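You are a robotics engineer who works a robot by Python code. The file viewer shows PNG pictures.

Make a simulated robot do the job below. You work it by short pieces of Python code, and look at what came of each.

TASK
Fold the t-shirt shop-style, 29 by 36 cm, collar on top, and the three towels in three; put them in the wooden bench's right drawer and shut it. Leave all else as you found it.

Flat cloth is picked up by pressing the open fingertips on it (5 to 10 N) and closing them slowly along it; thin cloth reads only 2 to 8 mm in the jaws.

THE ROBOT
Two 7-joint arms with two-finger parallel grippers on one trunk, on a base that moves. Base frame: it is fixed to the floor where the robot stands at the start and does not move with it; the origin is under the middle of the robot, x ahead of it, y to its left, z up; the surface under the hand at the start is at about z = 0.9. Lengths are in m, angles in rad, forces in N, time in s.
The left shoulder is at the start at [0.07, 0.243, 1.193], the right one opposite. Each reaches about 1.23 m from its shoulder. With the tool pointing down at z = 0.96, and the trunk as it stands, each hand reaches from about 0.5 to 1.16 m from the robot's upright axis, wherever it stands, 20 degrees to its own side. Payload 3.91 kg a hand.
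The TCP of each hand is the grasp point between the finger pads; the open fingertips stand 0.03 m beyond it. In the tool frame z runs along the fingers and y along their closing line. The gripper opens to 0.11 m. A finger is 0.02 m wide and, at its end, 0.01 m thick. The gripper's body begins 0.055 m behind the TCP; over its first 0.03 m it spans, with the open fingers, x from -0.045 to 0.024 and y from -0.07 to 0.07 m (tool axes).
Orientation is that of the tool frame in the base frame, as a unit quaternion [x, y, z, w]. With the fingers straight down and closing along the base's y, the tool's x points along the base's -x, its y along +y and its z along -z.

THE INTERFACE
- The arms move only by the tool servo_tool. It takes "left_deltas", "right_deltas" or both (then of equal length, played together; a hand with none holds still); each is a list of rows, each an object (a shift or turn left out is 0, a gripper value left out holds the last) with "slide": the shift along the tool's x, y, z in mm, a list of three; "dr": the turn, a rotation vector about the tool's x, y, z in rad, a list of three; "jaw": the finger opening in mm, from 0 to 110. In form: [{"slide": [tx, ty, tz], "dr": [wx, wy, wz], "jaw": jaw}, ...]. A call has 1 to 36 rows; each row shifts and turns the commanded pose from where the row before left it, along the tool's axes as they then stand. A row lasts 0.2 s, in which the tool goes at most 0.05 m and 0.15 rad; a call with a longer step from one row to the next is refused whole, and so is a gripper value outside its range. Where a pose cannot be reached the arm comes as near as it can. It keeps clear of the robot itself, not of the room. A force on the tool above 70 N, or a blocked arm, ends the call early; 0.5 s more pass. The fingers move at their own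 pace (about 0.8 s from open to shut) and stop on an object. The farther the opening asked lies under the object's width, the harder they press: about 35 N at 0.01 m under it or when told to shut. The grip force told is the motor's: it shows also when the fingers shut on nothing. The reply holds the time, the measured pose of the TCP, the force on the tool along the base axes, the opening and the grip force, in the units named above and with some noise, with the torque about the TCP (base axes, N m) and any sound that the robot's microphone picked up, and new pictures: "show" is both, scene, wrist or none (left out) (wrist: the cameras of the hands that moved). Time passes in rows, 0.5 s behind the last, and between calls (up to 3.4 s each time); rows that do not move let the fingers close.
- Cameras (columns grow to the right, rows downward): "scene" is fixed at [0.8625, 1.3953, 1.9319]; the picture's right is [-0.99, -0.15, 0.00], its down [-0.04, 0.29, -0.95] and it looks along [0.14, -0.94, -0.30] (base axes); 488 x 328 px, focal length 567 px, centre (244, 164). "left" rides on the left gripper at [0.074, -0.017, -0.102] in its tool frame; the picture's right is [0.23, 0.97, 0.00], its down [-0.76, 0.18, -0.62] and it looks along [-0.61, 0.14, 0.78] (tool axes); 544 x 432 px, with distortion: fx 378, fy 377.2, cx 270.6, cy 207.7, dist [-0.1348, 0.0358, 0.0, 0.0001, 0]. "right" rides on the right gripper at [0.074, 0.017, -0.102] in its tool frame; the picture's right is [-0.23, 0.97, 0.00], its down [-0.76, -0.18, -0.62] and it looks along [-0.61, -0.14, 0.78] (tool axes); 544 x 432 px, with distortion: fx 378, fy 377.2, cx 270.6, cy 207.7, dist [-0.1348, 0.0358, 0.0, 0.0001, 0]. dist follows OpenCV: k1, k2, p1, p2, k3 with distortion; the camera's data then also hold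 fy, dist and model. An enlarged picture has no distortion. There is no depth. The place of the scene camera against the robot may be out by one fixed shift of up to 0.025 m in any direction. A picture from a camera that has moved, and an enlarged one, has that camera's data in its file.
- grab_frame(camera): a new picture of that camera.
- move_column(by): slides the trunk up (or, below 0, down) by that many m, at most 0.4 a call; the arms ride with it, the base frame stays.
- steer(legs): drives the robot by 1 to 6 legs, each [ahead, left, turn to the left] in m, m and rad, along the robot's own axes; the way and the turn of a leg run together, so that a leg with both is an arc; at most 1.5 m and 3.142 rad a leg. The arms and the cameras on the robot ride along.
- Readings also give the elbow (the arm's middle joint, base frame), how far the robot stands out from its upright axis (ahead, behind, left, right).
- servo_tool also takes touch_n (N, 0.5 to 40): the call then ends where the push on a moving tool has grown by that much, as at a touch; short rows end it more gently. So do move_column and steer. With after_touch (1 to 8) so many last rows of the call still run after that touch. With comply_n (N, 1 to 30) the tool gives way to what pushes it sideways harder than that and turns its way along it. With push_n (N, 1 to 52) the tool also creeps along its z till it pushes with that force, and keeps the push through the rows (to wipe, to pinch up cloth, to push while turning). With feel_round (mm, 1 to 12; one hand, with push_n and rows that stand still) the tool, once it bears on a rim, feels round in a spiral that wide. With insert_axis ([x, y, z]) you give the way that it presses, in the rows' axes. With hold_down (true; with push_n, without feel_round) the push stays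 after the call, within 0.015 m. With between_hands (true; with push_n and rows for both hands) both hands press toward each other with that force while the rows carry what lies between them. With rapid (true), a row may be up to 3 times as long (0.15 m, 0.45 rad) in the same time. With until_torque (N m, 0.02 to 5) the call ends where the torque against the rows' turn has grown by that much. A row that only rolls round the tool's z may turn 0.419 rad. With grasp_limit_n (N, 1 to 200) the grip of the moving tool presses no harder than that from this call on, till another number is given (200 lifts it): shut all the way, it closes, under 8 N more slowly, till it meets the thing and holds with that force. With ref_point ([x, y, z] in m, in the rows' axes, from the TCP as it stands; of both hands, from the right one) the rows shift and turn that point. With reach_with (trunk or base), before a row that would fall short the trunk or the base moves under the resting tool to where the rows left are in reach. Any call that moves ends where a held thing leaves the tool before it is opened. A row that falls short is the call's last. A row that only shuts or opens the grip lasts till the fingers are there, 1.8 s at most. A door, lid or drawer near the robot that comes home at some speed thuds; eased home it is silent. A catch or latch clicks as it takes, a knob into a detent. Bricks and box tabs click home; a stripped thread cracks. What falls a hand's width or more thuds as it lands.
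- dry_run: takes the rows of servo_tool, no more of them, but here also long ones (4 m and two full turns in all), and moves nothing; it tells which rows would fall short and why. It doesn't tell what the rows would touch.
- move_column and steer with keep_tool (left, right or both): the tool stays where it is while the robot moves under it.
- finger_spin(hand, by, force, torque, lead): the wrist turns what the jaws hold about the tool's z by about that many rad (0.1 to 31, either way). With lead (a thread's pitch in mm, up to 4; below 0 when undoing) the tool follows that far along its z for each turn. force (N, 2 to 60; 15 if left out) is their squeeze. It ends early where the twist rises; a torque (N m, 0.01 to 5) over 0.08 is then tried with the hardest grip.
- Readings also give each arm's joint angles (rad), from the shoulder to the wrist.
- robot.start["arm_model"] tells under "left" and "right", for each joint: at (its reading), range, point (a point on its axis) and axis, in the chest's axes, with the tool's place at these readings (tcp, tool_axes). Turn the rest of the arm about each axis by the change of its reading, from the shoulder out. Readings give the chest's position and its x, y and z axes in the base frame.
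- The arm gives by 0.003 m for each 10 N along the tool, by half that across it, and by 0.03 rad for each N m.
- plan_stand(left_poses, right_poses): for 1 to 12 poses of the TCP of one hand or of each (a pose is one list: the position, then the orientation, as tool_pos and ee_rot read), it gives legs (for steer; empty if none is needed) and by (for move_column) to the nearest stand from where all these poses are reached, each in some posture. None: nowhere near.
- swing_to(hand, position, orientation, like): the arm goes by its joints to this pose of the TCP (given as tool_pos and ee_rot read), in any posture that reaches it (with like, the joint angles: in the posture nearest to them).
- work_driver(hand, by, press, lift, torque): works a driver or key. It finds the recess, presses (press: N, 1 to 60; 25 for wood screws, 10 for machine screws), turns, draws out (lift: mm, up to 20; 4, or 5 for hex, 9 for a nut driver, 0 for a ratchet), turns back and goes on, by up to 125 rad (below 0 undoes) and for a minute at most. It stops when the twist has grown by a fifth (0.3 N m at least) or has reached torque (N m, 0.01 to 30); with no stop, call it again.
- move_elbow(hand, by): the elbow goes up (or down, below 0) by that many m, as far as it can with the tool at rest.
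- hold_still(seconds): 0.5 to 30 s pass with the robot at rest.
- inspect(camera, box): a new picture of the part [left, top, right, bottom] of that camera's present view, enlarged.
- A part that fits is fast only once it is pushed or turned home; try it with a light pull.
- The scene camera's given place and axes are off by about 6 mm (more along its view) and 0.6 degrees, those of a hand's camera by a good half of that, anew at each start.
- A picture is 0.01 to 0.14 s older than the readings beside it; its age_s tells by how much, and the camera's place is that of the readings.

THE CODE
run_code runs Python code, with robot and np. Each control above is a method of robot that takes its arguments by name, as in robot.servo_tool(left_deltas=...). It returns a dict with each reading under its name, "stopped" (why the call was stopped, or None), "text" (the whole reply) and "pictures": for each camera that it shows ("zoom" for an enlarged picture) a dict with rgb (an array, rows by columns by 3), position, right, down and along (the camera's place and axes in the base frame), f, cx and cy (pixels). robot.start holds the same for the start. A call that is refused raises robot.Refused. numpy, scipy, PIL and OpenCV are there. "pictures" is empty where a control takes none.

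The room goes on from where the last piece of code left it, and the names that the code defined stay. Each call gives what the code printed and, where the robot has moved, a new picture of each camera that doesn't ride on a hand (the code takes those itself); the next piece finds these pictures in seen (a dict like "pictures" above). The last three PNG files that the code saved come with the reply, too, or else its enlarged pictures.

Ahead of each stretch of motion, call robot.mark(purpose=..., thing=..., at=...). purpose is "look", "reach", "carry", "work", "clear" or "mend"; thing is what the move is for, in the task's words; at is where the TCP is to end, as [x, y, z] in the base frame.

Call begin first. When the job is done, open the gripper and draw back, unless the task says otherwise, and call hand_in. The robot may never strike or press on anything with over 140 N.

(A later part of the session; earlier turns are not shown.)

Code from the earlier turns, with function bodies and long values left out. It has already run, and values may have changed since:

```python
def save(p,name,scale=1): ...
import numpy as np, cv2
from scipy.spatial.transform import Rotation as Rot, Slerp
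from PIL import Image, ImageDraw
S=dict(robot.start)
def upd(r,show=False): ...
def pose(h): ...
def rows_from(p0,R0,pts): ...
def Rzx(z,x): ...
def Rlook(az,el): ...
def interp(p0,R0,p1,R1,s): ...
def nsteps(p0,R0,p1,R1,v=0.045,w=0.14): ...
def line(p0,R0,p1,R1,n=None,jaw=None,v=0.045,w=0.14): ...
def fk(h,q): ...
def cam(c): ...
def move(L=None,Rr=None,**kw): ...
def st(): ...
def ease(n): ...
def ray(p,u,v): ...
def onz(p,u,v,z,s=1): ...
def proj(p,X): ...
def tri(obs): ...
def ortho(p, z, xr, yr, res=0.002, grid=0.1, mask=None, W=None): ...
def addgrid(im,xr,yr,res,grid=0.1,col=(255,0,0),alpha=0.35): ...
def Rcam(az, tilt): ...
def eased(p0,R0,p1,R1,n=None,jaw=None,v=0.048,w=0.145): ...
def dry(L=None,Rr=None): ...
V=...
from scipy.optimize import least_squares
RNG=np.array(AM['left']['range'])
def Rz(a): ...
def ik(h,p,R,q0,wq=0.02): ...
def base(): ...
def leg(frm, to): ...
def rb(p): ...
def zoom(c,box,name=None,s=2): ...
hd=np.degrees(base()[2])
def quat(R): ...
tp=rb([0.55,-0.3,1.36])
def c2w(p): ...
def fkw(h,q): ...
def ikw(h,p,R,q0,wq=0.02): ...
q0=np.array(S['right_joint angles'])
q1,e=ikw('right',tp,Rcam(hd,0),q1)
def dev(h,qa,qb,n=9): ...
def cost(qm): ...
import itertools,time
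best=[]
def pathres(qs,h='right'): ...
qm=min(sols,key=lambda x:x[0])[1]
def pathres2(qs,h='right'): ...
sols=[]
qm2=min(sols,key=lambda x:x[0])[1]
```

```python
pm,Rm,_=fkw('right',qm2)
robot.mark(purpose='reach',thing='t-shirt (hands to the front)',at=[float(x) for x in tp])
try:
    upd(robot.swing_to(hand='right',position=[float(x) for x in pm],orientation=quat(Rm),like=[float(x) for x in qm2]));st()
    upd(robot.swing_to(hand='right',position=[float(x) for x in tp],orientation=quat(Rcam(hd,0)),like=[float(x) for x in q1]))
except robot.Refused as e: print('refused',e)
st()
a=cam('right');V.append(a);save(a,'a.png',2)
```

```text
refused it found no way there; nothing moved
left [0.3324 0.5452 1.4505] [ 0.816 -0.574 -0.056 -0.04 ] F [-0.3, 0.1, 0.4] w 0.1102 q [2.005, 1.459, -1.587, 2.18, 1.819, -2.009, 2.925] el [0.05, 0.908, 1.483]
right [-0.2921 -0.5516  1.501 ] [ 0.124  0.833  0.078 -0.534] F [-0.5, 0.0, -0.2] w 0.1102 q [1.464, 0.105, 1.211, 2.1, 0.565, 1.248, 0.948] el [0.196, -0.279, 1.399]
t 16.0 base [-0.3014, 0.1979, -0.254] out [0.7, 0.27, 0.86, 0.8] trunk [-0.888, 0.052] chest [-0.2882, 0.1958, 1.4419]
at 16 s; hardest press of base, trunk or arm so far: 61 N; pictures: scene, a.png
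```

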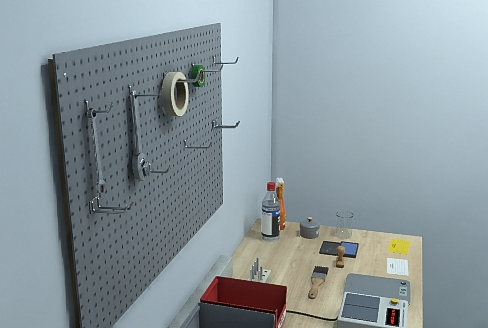

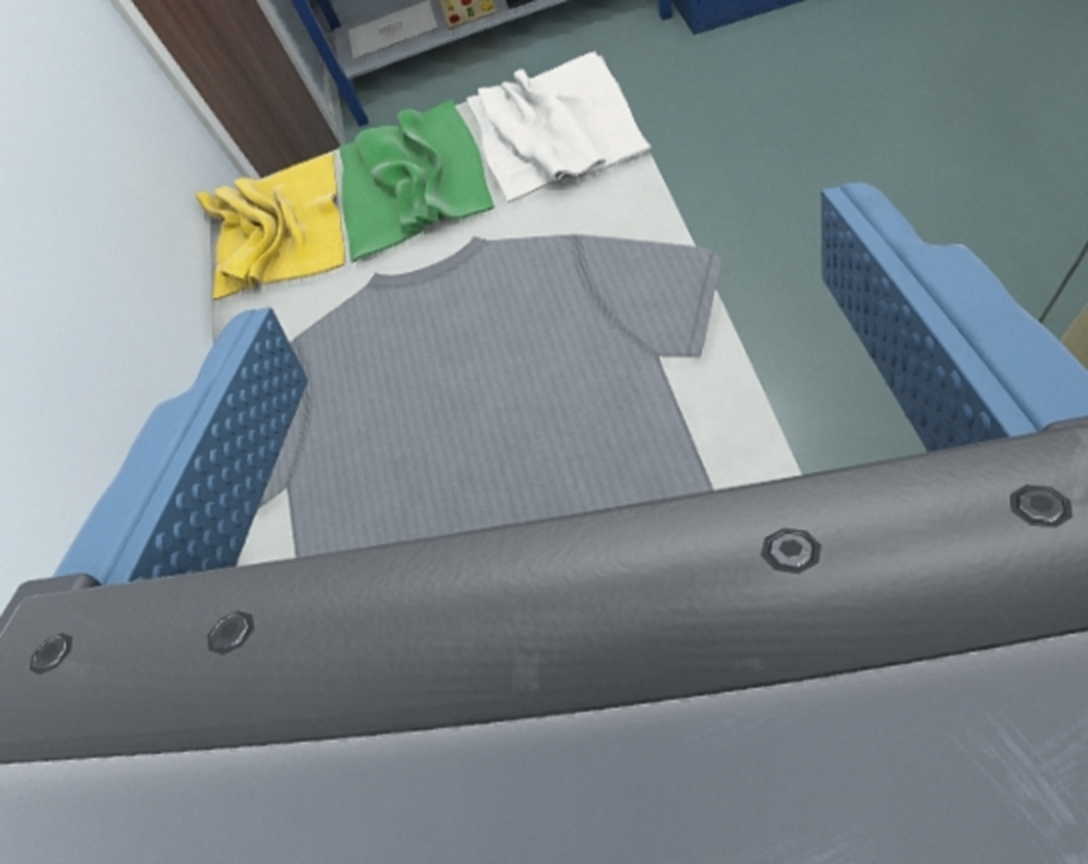

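```python
pr,Rr=pose('right')
def dr_(h,pts):
    r=dry(pts,None) if h=='left' else dry(None,pts)
    return r['text']
print('direct',dr_('right',eased(pr,Rr,tp,Rcam(hd,0))))
for qv in (qm2,qm,sols[0][1],sols[2][1],np.array([1.0,0.45,-0.2,1.9,0.5,0.2,1.0])):
    pts=[]
    for qa,qb in((q0,qv),(qv,q1)):
        for u in np.linspace(0,1,18)[1:]:
            p,R,_=fkw('right',qa+(qb-qa)*u);pts.append((p,R))
    try: print(qv,dr_('right',pts))
    except robot.Refused as e: print('ref',e)
```

```text
direct right hand would fall short: row 11, 12, 13, 14, 15 (row 11: the arm would meet the robot's body; short by 0.034 m and 0.07 rad; another posture of the arm reaches the last pose; with reach_with the robot looks for a place from which the rows are in reach)
[ 0.8388  0.0369  0.07    2.0743 -0.9403  1.2708  1.0395] every row is in reach
[-0.755   0.8942  1.7512  2.4633  1.1615 -1.9571  1.0409] every row is in reach
[ 0.6959  1.3804  0.7416  1.3533  1.729  -1.9539  1.0415] every row is in reach
[ 0.6845  1.387   0.7777  1.4752  1.4761 -1.9571  1.0419] every row is in reach
[ 1.    0.45 -0.2   1.9   0.5   0.2   1.  ] every row is in reach
at 16 s; hardest press of base, trunk or arm so far: 61 N; pictures: scene
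```

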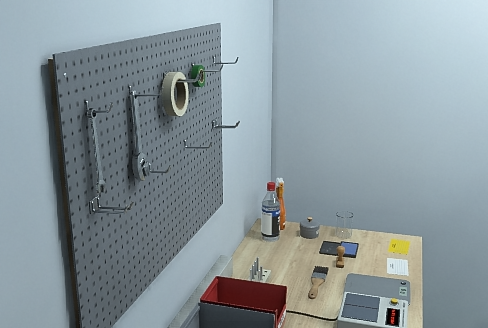

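```python
def resample(fun,v=0.047,w=0.14,nmin=2,n=None,ez=True):
    us=np.linspace(0,1,201);Ps=[fun(u) for u in us]
    c=[0]
    for (p0,R0),(p1,R1) in zip([x[:2] for x in Ps[:-1]],[x[:2] for x in Ps[1:]]):
        c.append(c[-1]+max(np.linalg.norm(p1-p0)/v,Rot.from_matrix(R0.T@R1).magnitude()/w,1e-6))
    c=np.array(c)
    need=max(nmin,int(np.ceil(c[-1]*(1.26 if ez else 1))))
    n=n or need
    s=ease(n) if ez else np.arange(1,n+1)/n
    return [fun(np.interp(x*c[-1],c,us)) for x in s]
pr,Rr=pose('right');pl,Rl=pose('left')
cands=[]
for qv in ([0.75,0.7,0.3,1.8,0.8,-0.7,1.0],[0.6,0.6,0.2,1.9,0.6,-0.9,1.0]):
  qv=np.array(qv);qc=2*qv-(q0+q1)/2
  for k in (0.5,0.75):
    def fun(u,qc=qc,k=k):
        p,R,_=fkw('right',(1-u)**2*q0+2*u*(1-u)*qc+u*u*q1)
        pl_=pr+(tp-pr)*u
        return (pl_+(p-pl_)*k,R)
    pts=resample(fun)
    if len(pts)>36: pts=resample(fun,n=36,ez=False)
    t=dr_('right',pts);P_=np.array([x[0] for x in pts]);print(qv,k,len(pts),P_.min(0),P_.max(0),t);cands.append((t,pts))
```

```text
[ 0.75  0.7   0.3   1.8   0.8  -0.7   1.  ] 0.5 36 [-0.2918 -0.6189  1.36  ] [ 0.2186 -0.2307  1.5973] every row is in reach
[ 0.75  0.7   0.3   1.8   0.8  -0.7   1.  ] 0.75 36 [-0.2958 -0.6933  1.36  ] [ 0.31   -0.2307  1.6671] every row is in reach
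[ 0.6  0.6  0.2  1.9  0.6 -0.9  1. ] 0.5 36 [-0.2914 -0.6008  1.36  ] [ 0.2188 -0.2307  1.5795] every row is in reach
[ 0.6  0.6  0.2  1.9  0.6 -0.9  1. ] 0.75 36 [-0.2945 -0.661   1.3564] [ 0.3195 -0.2307  1.6338] every row is in reach
at 16 s; hardest press of base, trunk or arm so far: 61 N; pictures: scene
```

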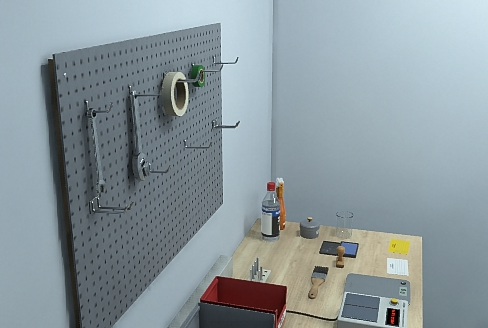

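```python
R_=cands[2][1]
tl=rb([0.55,0.3,1.36])
L=eased(pl,Rl,tl,Rcam(hd,0),n=len(R_))
r=dry(L,R_);print(r['text'])
if 'every row' in r['text']:
    robot.mark(purpose='reach',thing='t-shirt (hands to the front)',at=[float(x) for x in tp])
    move(L,R_);st()
    a=cam('right');b=cam('left');V+= [a,b];save(a,'a.png',2);save(b,'b.png',2)
```

```text
every row is in reach
left [0.3029 0.3532 1.361 ] [0.126 0.992 0.001 0.   ] F [0.2, 0.1, 0.5] w 0.1102 q [1.815, 1.213, -1.576, 2.328, 1.78, -1.674, 1.131] el [0.165, 0.836, 1.496]
right [ 0.1517 -0.2269  1.363 ] [ 0.127  0.992 -0.002  0.002] F [0.0, 0.1, 0.0] w 0.1102 q [1.183, 1.089, -0.845, 2.328, 1.691, -1.963, 1.19] el [-0.16, -0.573, 1.361]
t 24.4 base [-0.3011, 0.1977, -0.254] out [0.61, 0.27, 0.82, 0.8] trunk [-0.888, 0.052] chest [-0.2911, 0.1955, 1.4412]
at 24 s; hardest press of base, trunk or arm so far: 61 N; pictures: scene, a.png, b.png
```

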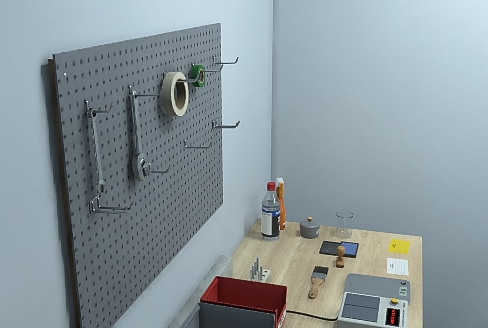

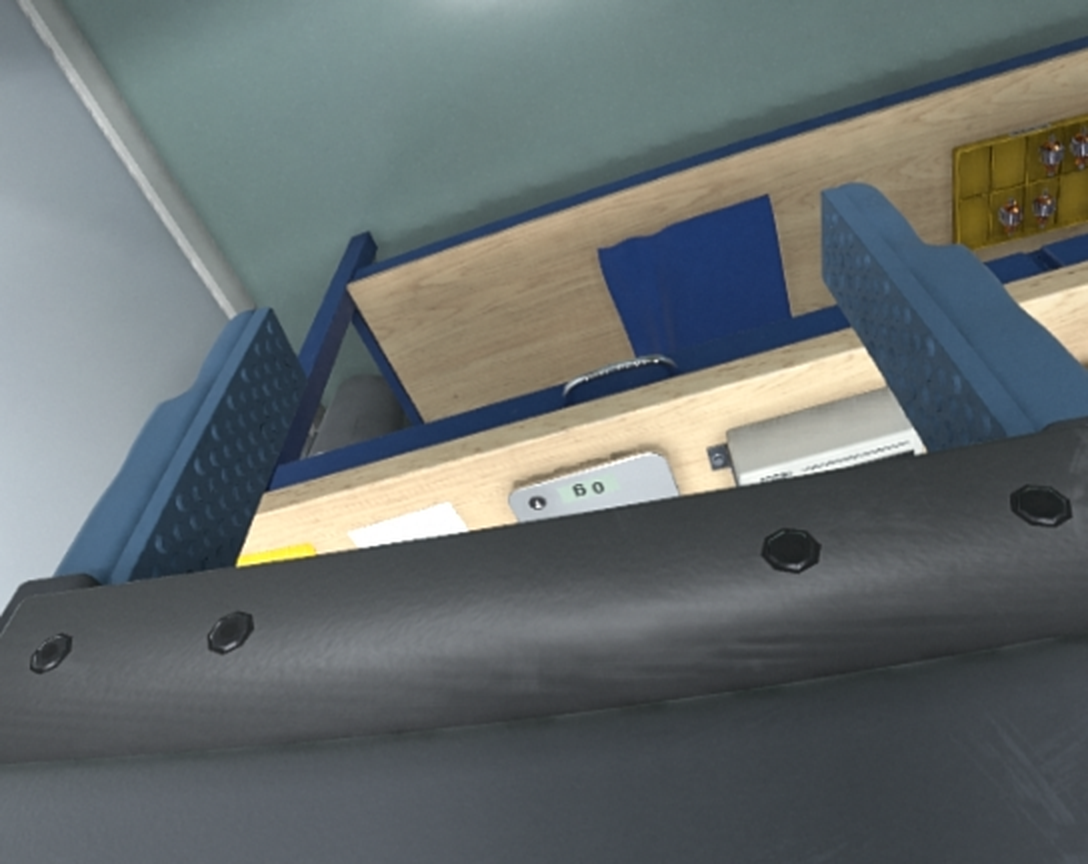

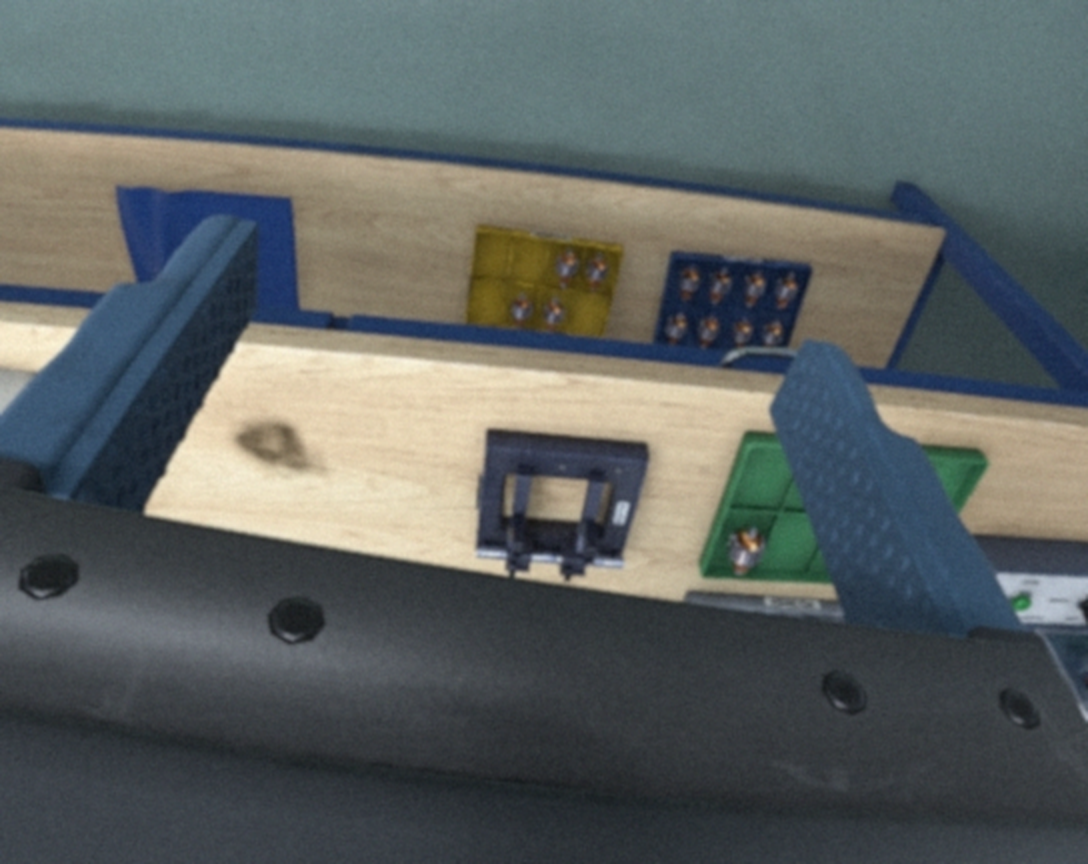

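```python
TH=np.radians(-97.6);WR=Rz(TH);WO=np.array([-0.187,-0.367,0.0])
def w2b(p): return np.asarray(p,float)@WR.T+WO
def b2w(p): return (np.asarray(p,float)-WO)@WR
def top(p,z,Xr,Yr,res=0.001,grid=0.05,name=None,alpha=0.25,marks=None):
    # table frame: picture up = +X (wall), picture right = -Y
    Xs=np.arange(Xr[1],Xr[0],-res);Ys=np.arange(Yr[1],Yr[0],-res)
    Y,X=np.meshgrid(Ys,Xs);uv=proj(p,w2b(np.stack([X,Y,np.full_like(X,z)],-1))).astype(np.float32)
    im=cv2.remap(p['rgb'],uv[...,0],uv[...,1],cv2.INTER_CUBIC,borderValue=(0,0,0))
    if grid:
        ov=im.copy();lab=[]
        for x in np.arange(np.ceil(Xr[0]/grid-1e-6)*grid,Xr[1],grid):
            v=int(round((Xr[1]-x)/res));cv2.line(ov,(0,v),(im.shape[1],v),(255,0,0),1);lab.append(('%.2f'%x,(1,v-2)))
        for y in np.arange(np.ceil(Yr[0]/grid-1e-6)*grid,Yr[1],grid):
            u=int(round((Yr[1]-y)/res));cv2.line(ov,(u,0),(u,im.shape[0]),(255,0,0),1);lab.append(('%.2f'%y,(u+1,12)))
        im=cv2.addWeighted(ov,alpha,im,1-alpha,0)
        for t,o in lab: cv2.putText(im,t,o,cv2.FONT_HERSHEY_SIMPLEX,0.38,(255,0,255),1,cv2.LINE_AA)
    if marks:
        for m in marks: cv2.drawMarker(im,(int(round((Yr[1]-m[1])/res)),int(round((Xr[1]-m[0])/res))),(0,0,255),cv2.MARKER_CROSS,12,1)
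    if name: Image.fromarray(im).save(name)
    return im
for i,p in enumerate(V): print(i,b2w(p['position']))
top(V[5],0.805,(-0.1,0.8),(-1.2,0.1),0.00125,0.1,'a.png')
DR1=V[-2];DL1=V[-1]
ZH1=zoom('right',[250,150,370,230],'b.png')
top(DR1,0.9,(-0.7,0.8),(0.3,1.1),0.0015,0.1,'c.png');
```

```text
0 [0.245  0.6774 1.4012]
1 [0.2448 0.6794 1.6497]
2 [-0.546   0.7057  1.6028]
3 [0.2756 0.4864 1.6136]
4 [-0.9031  0.655   1.544 ]
5 [ 0.1904 -0.0165  1.6116]
6 [ 0.1904 -0.0165  1.6116]
7 [ 0.1904 -0.0165  1.6116]
8 [-0.2094  0.2453  1.4652]
9 [-0.7718  0.3149  1.4634]
at 24 s; hardest press of base, trunk or arm so far: 61 N; pictures: a.png, b.png, c.png
```

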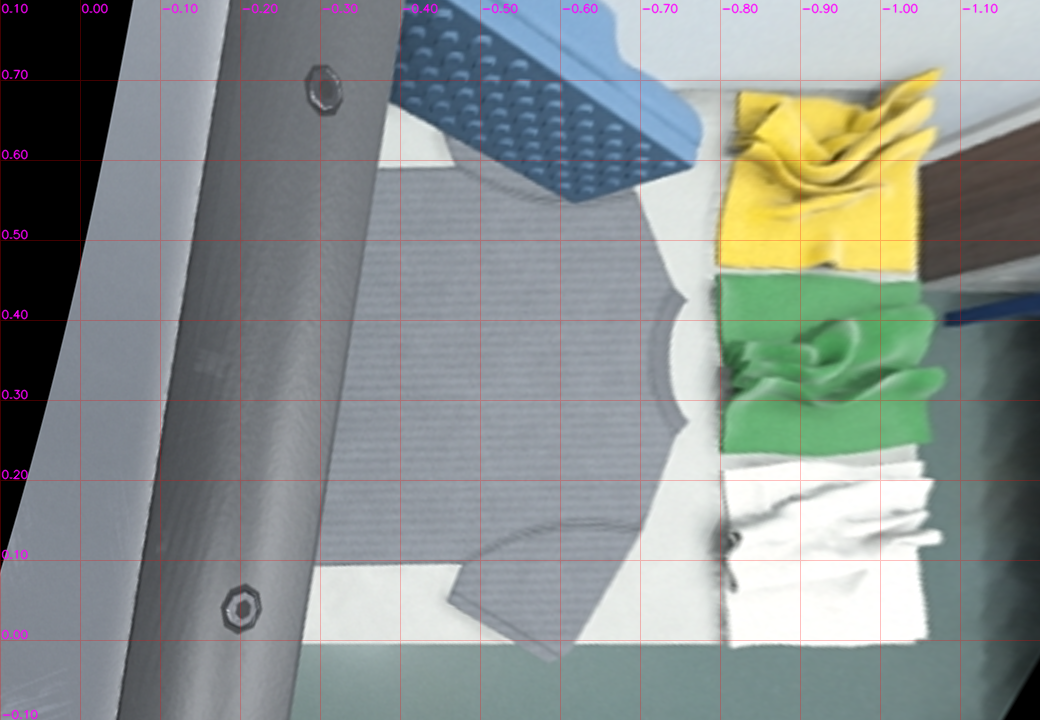

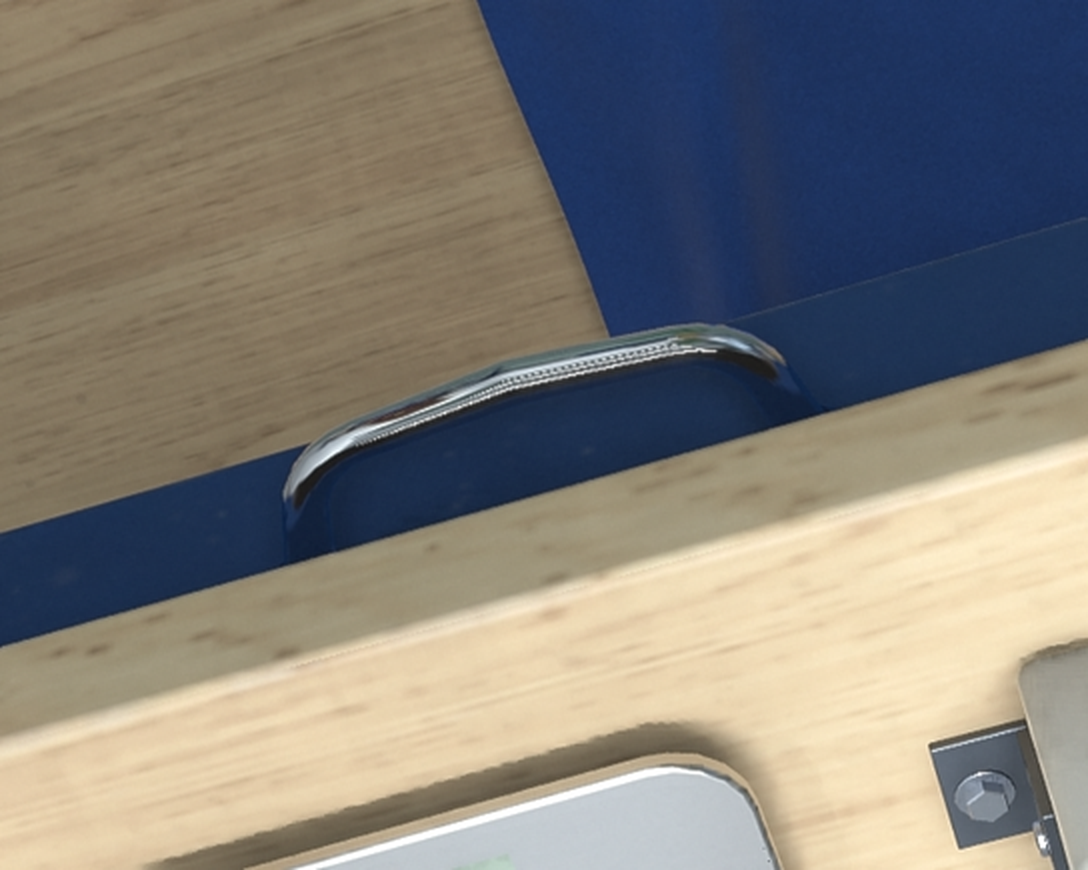

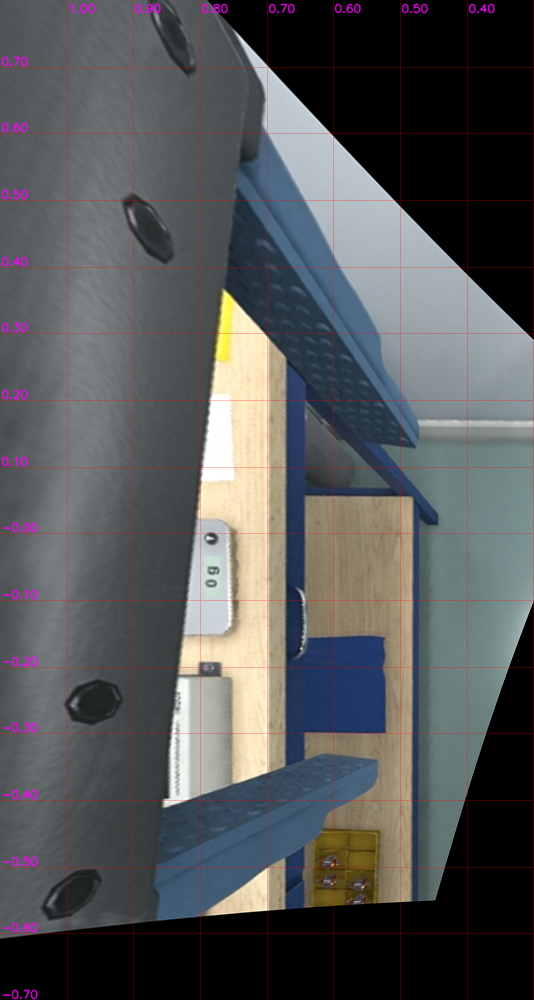

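```python
def basew():
    b=base();p=b2w([b[0],b[1],0]);return np.array([p[0],p[1],np.degrees((b[2]-TH+np.pi)%(2*np.pi)-np.pi)])
def goto(*stands,**kw):
    cur=base();legs=[]
    for X,Y,hdg in stands:
        p=w2b([X,Y,0]);to=[p[0],p[1],TH+np.radians(hdg)];legs.append(leg(cur,to));cur=np.array(to)
    return upd(robot.steer(legs=legs,**kw))
def posew(h):
    p,R=pose(h);return b2w(p),WR.T@R
def stw():
    for h in('left','right'):
        p,R=posew(h)
        print(h[0].upper(),'tip',p+0.03*R[:,2],'z',R[:,2].round(2),'x',R[:,0].round(2),'F',(np.array(S[h+'_ft_force'])@WR).round(1),'w',S[h+'_grip_width'],'gf',S[h+'_finger_force'],'q',np.round(S[h+'_joint angles'],2),'el',b2w(S[h+'_elbow']).round(2))
    print('t',S['time'],'base',basew(),'chest z',S['chest position'][2])
print(basew())
robot.mark(purpose='reach',thing='t-shirt (drive to the table)',at=[float(x) for x in w2b([0.13,-0.63,1.36])])
goto((-0.42,-0.33,0));stw()
a=cam('right');b=cam('left');V+=[a,b];save(a,'a.png',2);save(b,'b.png',2)
```

```text
[-0.5446 -0.1878 83.0469]
L tip [ 0.1198 -0.0149  1.3308] z [-0.  0. -1.] x [-1.   -0.02  0.  ] F [-0.   0.1  0.1] w 0.1102 gf 0.1 q [ 1.82  1.21 -1.58  2.33  1.78 -1.67  1.13] el [-0.14  0.41  1.5 ]
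R tip [ 0.1332 -0.614   1.3334] z [ 0. -0. -1.] x [-1.   -0.02 -0.  ] F [0.1 0.1 0. ] w 0.1102 gf 0.1 q [ 1.18  1.09 -0.84  2.33  1.69 -1.96  1.19] el [-0.07 -1.03  1.36]
t 28.6 base [-0.4204 -0.3325  1.1139] chest z 1.4412
at 29 s; hardest press of base, trunk or arm so far: 61 N; pictures: scene, a.png, b.png
```

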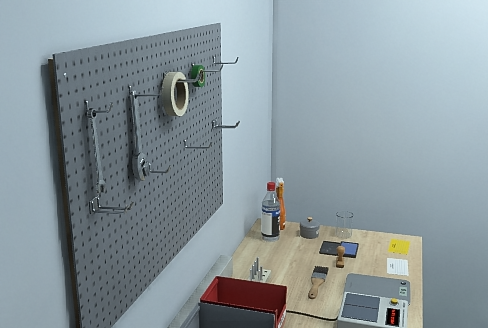

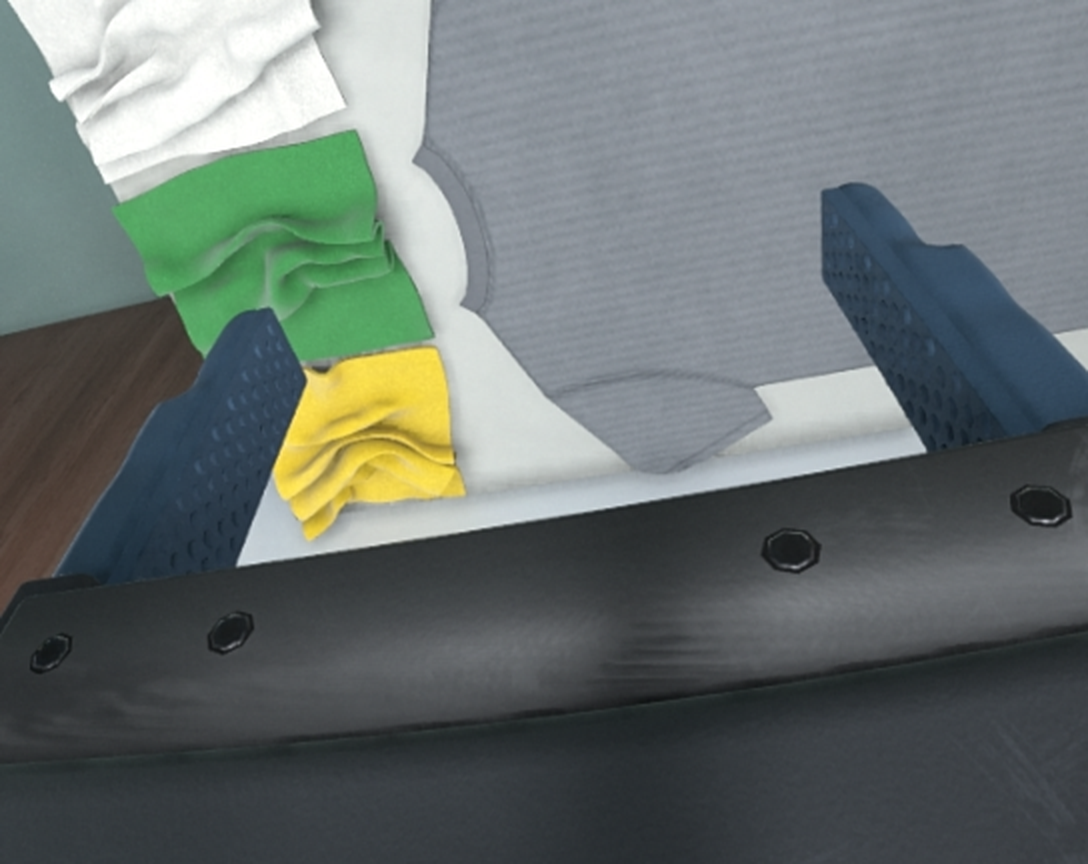

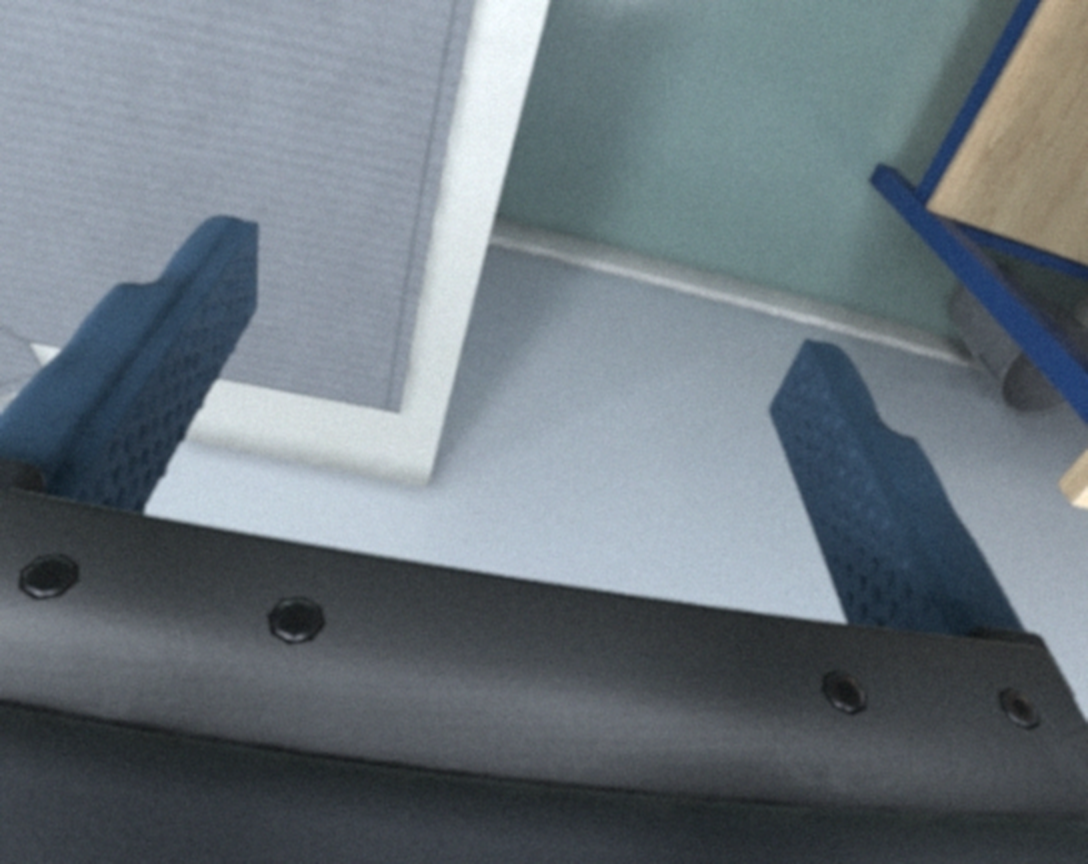

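```python
for h,p in(('right',a),('left',b)):
    t,R=pose(h)
    print(h,'cam in tool',R.T@(p['position']-t))
    for sy in(-1,1):
        for sx in(1,-1):
            print(sy,sx,(proj(p,t+R@np.array([0.01*sx,0.0551*sy,0.03]))+0.5)*2-0.5)
FZ={}
FZ['r1']=zoom('right',[105,140,185,204],'a.png');FZ['r2']=zoom('right',[385,80,465,144],'b.png')
FZ['l1']=zoom('left',[85,97,165,161]);FZ['l2']=zoom('left',[365,158,445,222])
im=np.hstack([FZ['l1']['rgb'],FZ['l2']['rgb']]);Image.fromarray(im).save('c.png')
for k,z in FZ.items():
    h='right' if k[0]=='r' else 'left';t,R=pose(h);sy=-1 if k[1]=='1' else 1
    print(k,[proj(z,t+R@np.array([0.01*sx,0.0551*sy,0.03])) for sx in(1,-1)],z['f'])
POSE_FZ={h:pose(h) for h in('left','right')}
```

```text
right cam in tool [ 0.0732  0.0169 -0.1025]
-1 1 [268.7119 311.4111]
-1 -1 [307.707  387.4897]
1 1 [816.9936 194.9619]
1 -1 [819.0018 286.9757]
left cam in tool [ 0.0757 -0.0171 -0.1027]
-1 1 [265.3055 206.7369]
-1 -1 [263.391  297.0536]
1 1 [808.0489 320.6257]
1 -1 [769.7066 395.3422]
r1 [array([202.2169, 110.6492]), array([335.7697, 361.6751])] 2432.4
r2 [array([157.0803, 130.0553]), array([156.9112, 425.5293])] 2327.4
l1 [array([323.6581,  54.1607]), array([323.6485, 347.5307])] 2359.7
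l2 [array([260.1001,  22.1636]), array([129.6155, 267.8627])] 2429.8
at 29 s; hardest press of base, trunk or arm so far: 61 N; pictures: a.png, b.png, c.png
```

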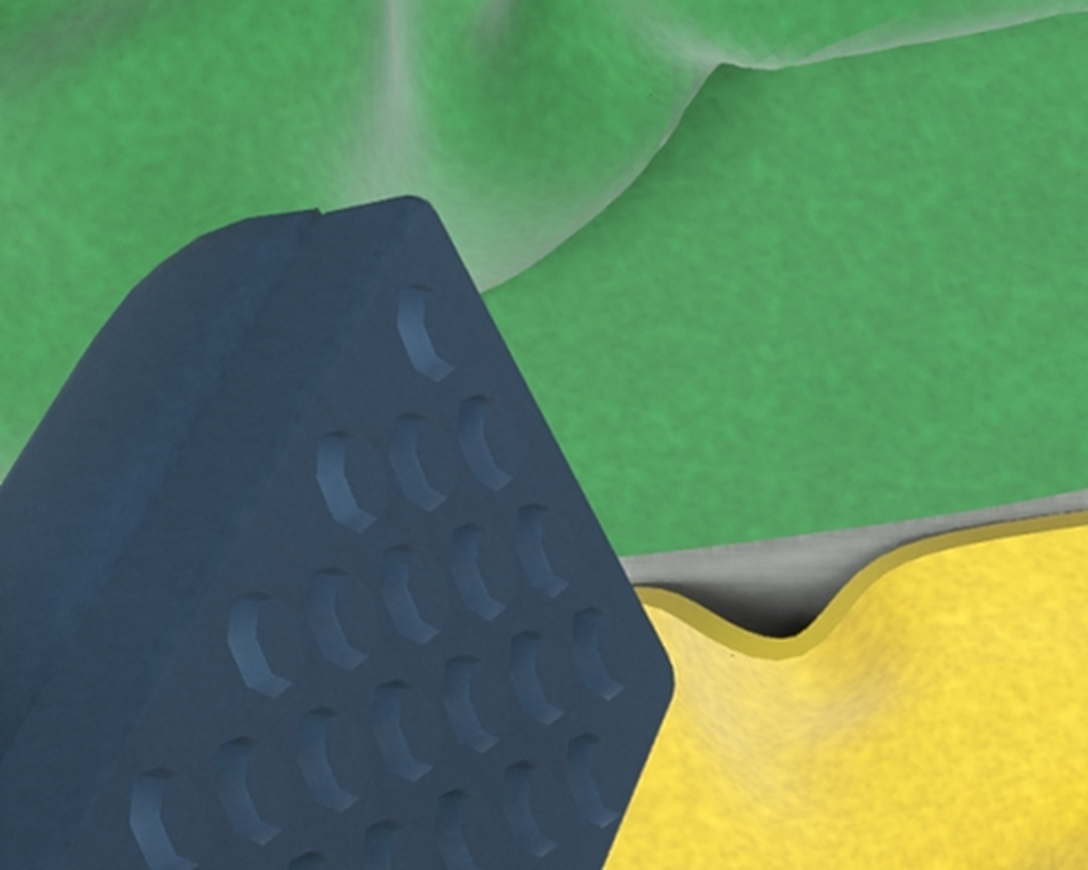

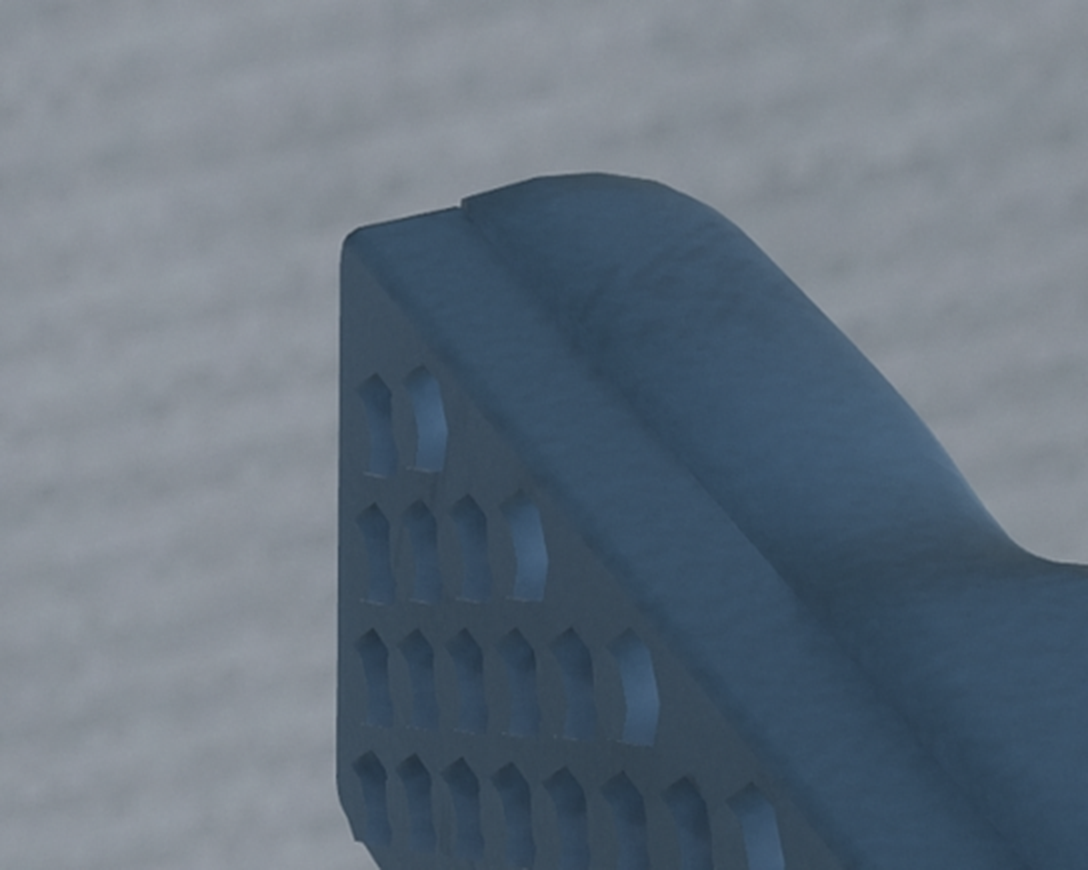

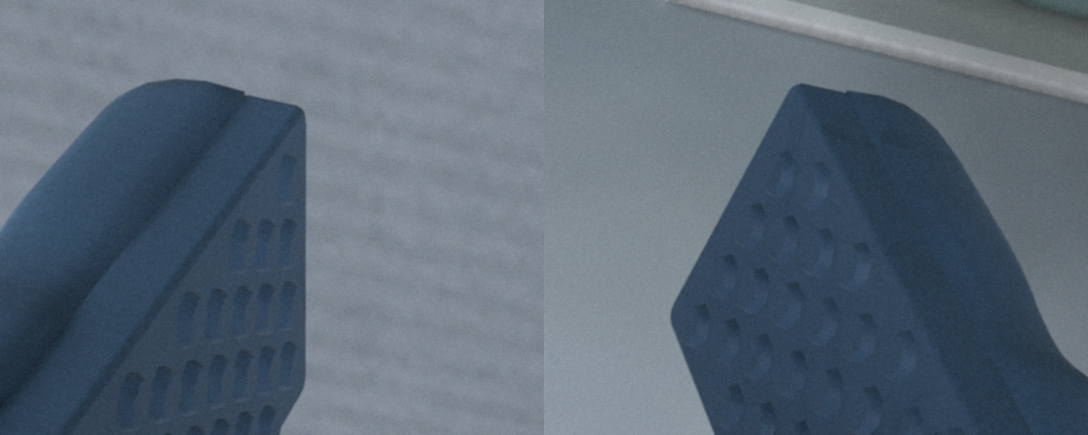

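```python
def corr(p,c):
    A=np.column_stack([p['right'],p['down'],p['along']]);q=dict(p)
    q['position']=np.array(p['position'])+A@c[:3];B=A@Rot.from_rotvec(c[3:]).as_matrix()
    q['right'],q['down'],q['along']=B[:,0],B[:,1],B[:,2];return q
def s1(uv,s=2): return (np.array(uv,float)+0.5)/s-0.5
fing=[('right',FZ['r1'],(0.01,-0.0551),(212,96)),('right',FZ['r1'],(-0.009,-0.0551),(338,341)),('right',FZ['r2'],(0.01,0.0551),(170,116)),('right',FZ['r2'],(-0.009,0.0551),(168,400)),
      ('left',FZ['l1'],(0.01,-0.0551),(305,107)),('left',FZ['l1'],(-0.009,-0.0551),(305,392)),('left',FZ['l2'],(0.01,0.0551),(253,83)),('left',FZ['l2'],(-0.009,0.0551),(126,318))]
R10,L11=V[10],V[11]
OBS={
 'colN':[('right',V[0],(723,349)),('right',V[5],(474,237)),('right',R10,(412,160))],
 'colF':[('right',V[0],(648,361)),('right',V[5],(374,274)),('right',R10,(459,304))],
 'armF':[('right',V[0],(541,438)),('right',V[3],(454,117)),('right',V[5],(288,489)),('right',R10,(755,387)),('left',L11,(29,343))],
 'armN':[('right',V[0],(836,400)),('right',V[3],(770,65)),('right',V[5],(659,356))],
 'cufN':[('right',V[0],(868,401)),('right',V[3],(801,68)),('right',V[5],(699,357))],
 'cufF':[('right',V[0],(517,445)),('right',V[3],(425,128)),('right',R10,(772,419))],
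 'hemF':[('right',V[3],(441,331)),('left',L11,(400,412))],
 'tabF':[('right',V[3],(364,374)),('left',L11,(431,484))],
 'grN':[('right',V[0],(741,337)),('right',V[5],(494,206)),('right',R10,(356,130))],
 'wh':[('right',V[5],(508,199)),('right',R10,(346,108))],
}
def calib(OBS,z0=0.805):
    names=list(OBS);X0=np.array([onz(OBS[n][-1][1],*OBS[n][-1][2],z0,2)[:2] for n in names])
    def f(x):
        C={'right':x[:6],'left':x[6:12]};z=x[12];X=x[13:].reshape(-1,2);out=[]
        for h,zp,(fx,fy),uv in fing:
            t,R=POSE_FZ[h];out+=list((proj(corr(zp,C[h]),t+R@np.array([fx,fy*0.995,0.0295]))-uv)/12)
        for n,Xi in zip(names,X):
            for h,p,uv in OBS[n]: out+=list((proj(corr(p,C[h]),np.array([*Xi,z]))-s1(uv))/1.0)
        for h in C: out+=list(C[h][:3]/0.003)+list(C[h][3:]/0.005)
        out.append((z-z0)/0.02)
        return np.array(out)
    r=least_squares(f,np.concatenate([np.zeros(12),[z0],X0.ravel()]),loss='soft_l1')
    print('rms',np.sqrt(np.mean(r.fun**2)),'z',r.x[12]);print(r.fun.round(1))
    for n,Xi in zip(names,r.x[13:].reshape(-1,2)): print(n,b2w([*Xi,r.x[12]]))
    return {'right':r.x[:6],'left':r.x[6:12]}
CAL=calib(OBS);print(CAL)
top(corr(R10,CAL['right']),0.805,(0.1,0.8),(-1.15,-0.2),0.001,0.05,'a.png');top(corr(V[3],CAL['right']),0.805,(-0.1,0.8),(-0.8,0.1),0.001,0.05,'b.png');
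```

```text
rms 0.42439412602437465 z 0.8024836472232437
[ 0.   0.1  0.1 -0.2 -0.1  0.1 -0.1  0.1 -0.   0.4  0.  -0.1 -0.  -0.2  0.1 -0.4  0.2 -0.1  0.3 -0.4  0.2  0.3 -0.1 -0.8  0.3 -0.4  0.4  0.2  1.9 -0.4 -0.2
 -0.5 -0.7 -0.2  0.3  0.1  0.3 -0.   0.6  0.4 -0.2 -0.6 -0.1  0.2 -0.3  0.7  0.3 -0.1 -0.1 -0.2 -0.1 -0.1 -0.4  0.2 -0.2 -0.5 -0.2  0.4 -0.2 -0.3  0.4 -0.1
  0.   0.5  0.2  0.9 -0.2  0.5 -0.3 -0.  -0.5  1.1 -0.4 -0.3 -0.4  0.4  0.1  0.2  0.8 -0.   0.2 -1.2  0.4 -0.2  0.4 -0.3 -0.1]
colN [ 0.2695 -0.7602  0.8025]
colF [ 0.4233 -0.758   0.8025]
armF [ 0.5905 -0.4667  0.8025]
armN [ 0.0924 -0.4766  0.8025]
cufN [ 0.0472 -0.4585  0.8025]
cufF [ 0.639  -0.4497  0.8025]
hemF [ 0.5833 -0.0538  0.8025]
tabF [ 0.6868 -0.0013  0.8025]
grN [ 0.2313 -0.8013  0.8025]
wh [ 0.2103 -0.8033  0.8025]
{'right': array([-0.0013,  0.0011,  0.0003,  0.0008,  0.0039, -0.    ]), 'left': array([ 0.0005, -0.0037,  0.0013, -0.0008,  0.0021, -0.0014])}
at 29 s; hardest press of base, trunk or arm so far: 61 N; pictures: a.png, b.png
```

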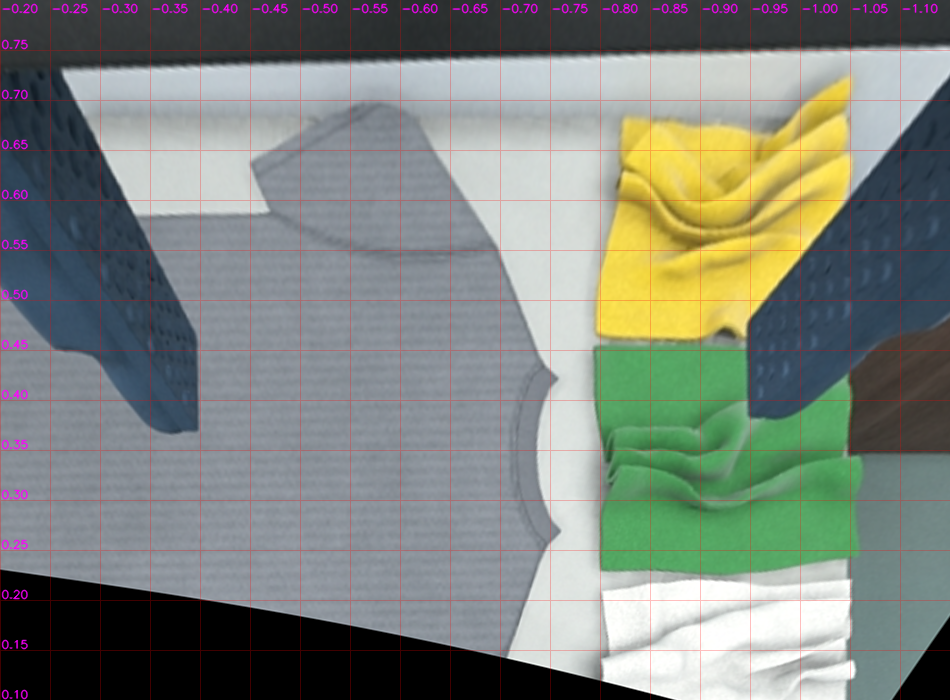

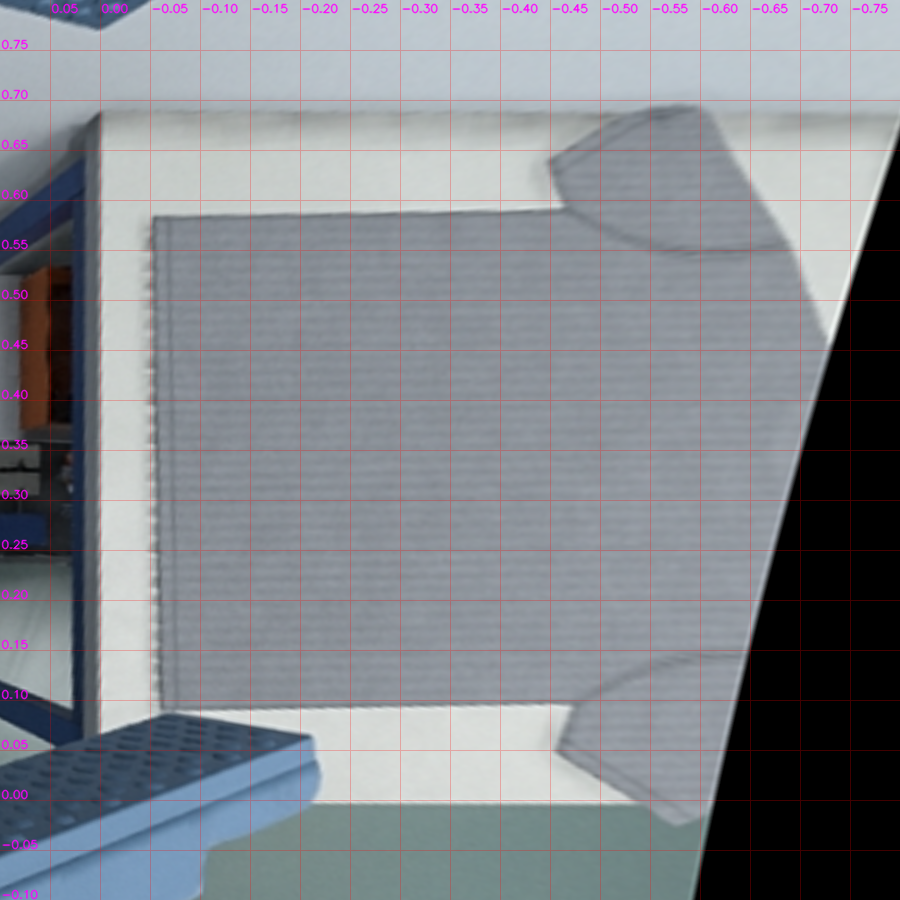

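```python
def cam(c): return corr(robot.grab_frame(camera=c)['pictures'][c],CAL[c]) if c!='scene' else robot.grab_frame(camera=c)['pictures'][c]
def zoom(c,box,name=None,s=2):
    p=robot.inspect(camera=c,box=[int(x) for x in box])['pictures']['zoom']
    if c!='scene': p=corr(p,CAL[c])
    if name: save(p,name,s)
    return p
ZT=0.802
def TP(tip,R):
    # tip (middle of the fingertips) and orientation in the table frame -> TCP pose in the base frame
    return w2b(np.array(tip,float)-0.03*R[:,2]),WR@R
def tipw(h):
    p,R=posew(h);return p+0.03*R[:,2],R
def spline(keys,v=0.045,w=0.14,n=None,ez=True):
    # keys: list of (tip,R,jaw) in the table frame; smooth path through them
    from scipy.interpolate import PchipInterpolator
    P=np.array([k[0] for k in keys],float);Rs=Rot.from_matrix([k[1] for k in keys])
    d=[max(np.linalg.norm(P[i+1]-P[i])/v,(Rs[i].inv()*Rs[i+1]).magnitude()/w,0.2) for i in range(len(keys)-1)]
    t=np.concatenate([[0],np.cumsum(d)]);t/=t[-1]
    fp=PchipInterpolator(t,P);sl=Slerp(t,Rs)
    J=[k[2] if len(k)>2 else None for k in keys]
    def fun(u):
        u=min(max(u,0),1);i=min(np.searchsorted(t,u,side='left'),len(keys)-1);i=max(i,1)
        return (*TP(fp(u),sl(u).as_matrix()),J[i])
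    return resample(fun,v,w,n=n,ez=ez)
def plan(Lk=None,Rk=None,v=0.045,w=0.14,ez=True,n=None):
    out={}
    for h,k in(('left',Lk),('right',Rk)):
        if k is not None: out[h]=[(*tipw(h),None)]+list(k)
    n=n or max(len(spline(k,v,w,ez=ez)) for k in out.values())
    return [spline(out[h],v,w,n=n,ez=ez) if h in out else None for h in('left','right')]
def go(Lk=None,Rk=None,v=0.045,w=0.14,ez=True,n=None,check=True,**kw):
    L,R_=plan(Lk,Rk,v,w,ez,n);N=len(L or R_)
    if N>36: raise ValueError('too many rows %d'%N)
    if check:
        t=dry(L,R_)['text']
        if 'every row' not in t: raise ValueError(t)
    r=move(L,R_,**kw);return r
def mark(purpose,thing,tip):
    robot.mark(purpose=purpose,thing=thing,at=[float(x) for x in w2b(np.array(tip,float)+[0,0,0.03])])
def test(Lk=None,Rk=None,v=0.048,w=0.145):
    L,R_=plan(Lk,Rk,v,w,ez=False);N=len(L or R_)
    if N>36: L,R_=plan(Lk,Rk,v,w,ez=False,n=36)
    print(N,dry(L,R_)['text'])
gL=np.array([0.5785,-0.085,ZT]);gR=np.array([0.660,-0.56,ZT])
mark('reach','t-shirt: far hem corner and far sleeve',gR+[0,0,0.02])
upd(robot.move_column(by=-0.2));stw()
test([(gL+[-0.03,0,0.08],Rcam(0,12),40),(gL+[0,0,0.02],Rcam(0,12),40)],[(gR+[-0.05,0,0.08],Rcam(0,22),40),(gR+[-0.008,0,0.02],Rcam(0,22),40)])
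for h,g,t in(('left',gL,12),('right',gR,22)):
    q,e=ikw(h,*TP(g,Rcam(0,t)),S[h+'_joint angles']);print(h,q,e,b2w(fkw(h,q)[2][3]))
a=cam('right');b=cam('left');V+=[a,b]
top(a,ZT,(0.1,0.8),(-1.0,-0.3),0.001,0.05,'a.png',marks=[gR]);top(b,ZT,(0.1,0.8),(-0.4,0.1),0.001,0.05,'b.png',marks=[gL]);
```

```text
L tip [ 0.1191 -0.0152  1.1315] z [-0.  0. -1.] x [-1.   -0.02  0.  ] F [-0.2  0.2  0.4] w 0.1102 gf 0.1 q [ 1.81  1.21 -1.57  2.33  1.78 -1.67  1.13] el [-0.14  0.41  1.3 ]
R tip [ 0.1331 -0.6143  1.1338] z [ 0.01 -0.   -1.  ] x [-1.   -0.02 -0.01] F [-0.   0.1  0. ] w 0.1102 gf 0.1 q [ 1.18  1.09 -0.84  2.33  1.69 -1.96  1.19] el [-0.07 -1.03  1.16]
t 31.6 base [-0.4204 -0.3323  1.1139] chest z 1.2421
13 every row is in reach
left [ 1.4165  0.5286 -1.7459  1.1614  1.4029 -1.1142  0.6808] 0.00029085959138071347 [0.1232 0.1669 1.159 ]
right [ 1.1755  0.4694 -1.2514  1.0034  1.0007 -1.1515  0.5634] 0.0003880762056226184 [ 0.1268 -0.7727  1.0607]
at 32 s; hardest press of base, trunk or arm so far: 61 N; pictures: scene, a.png, b.png
```

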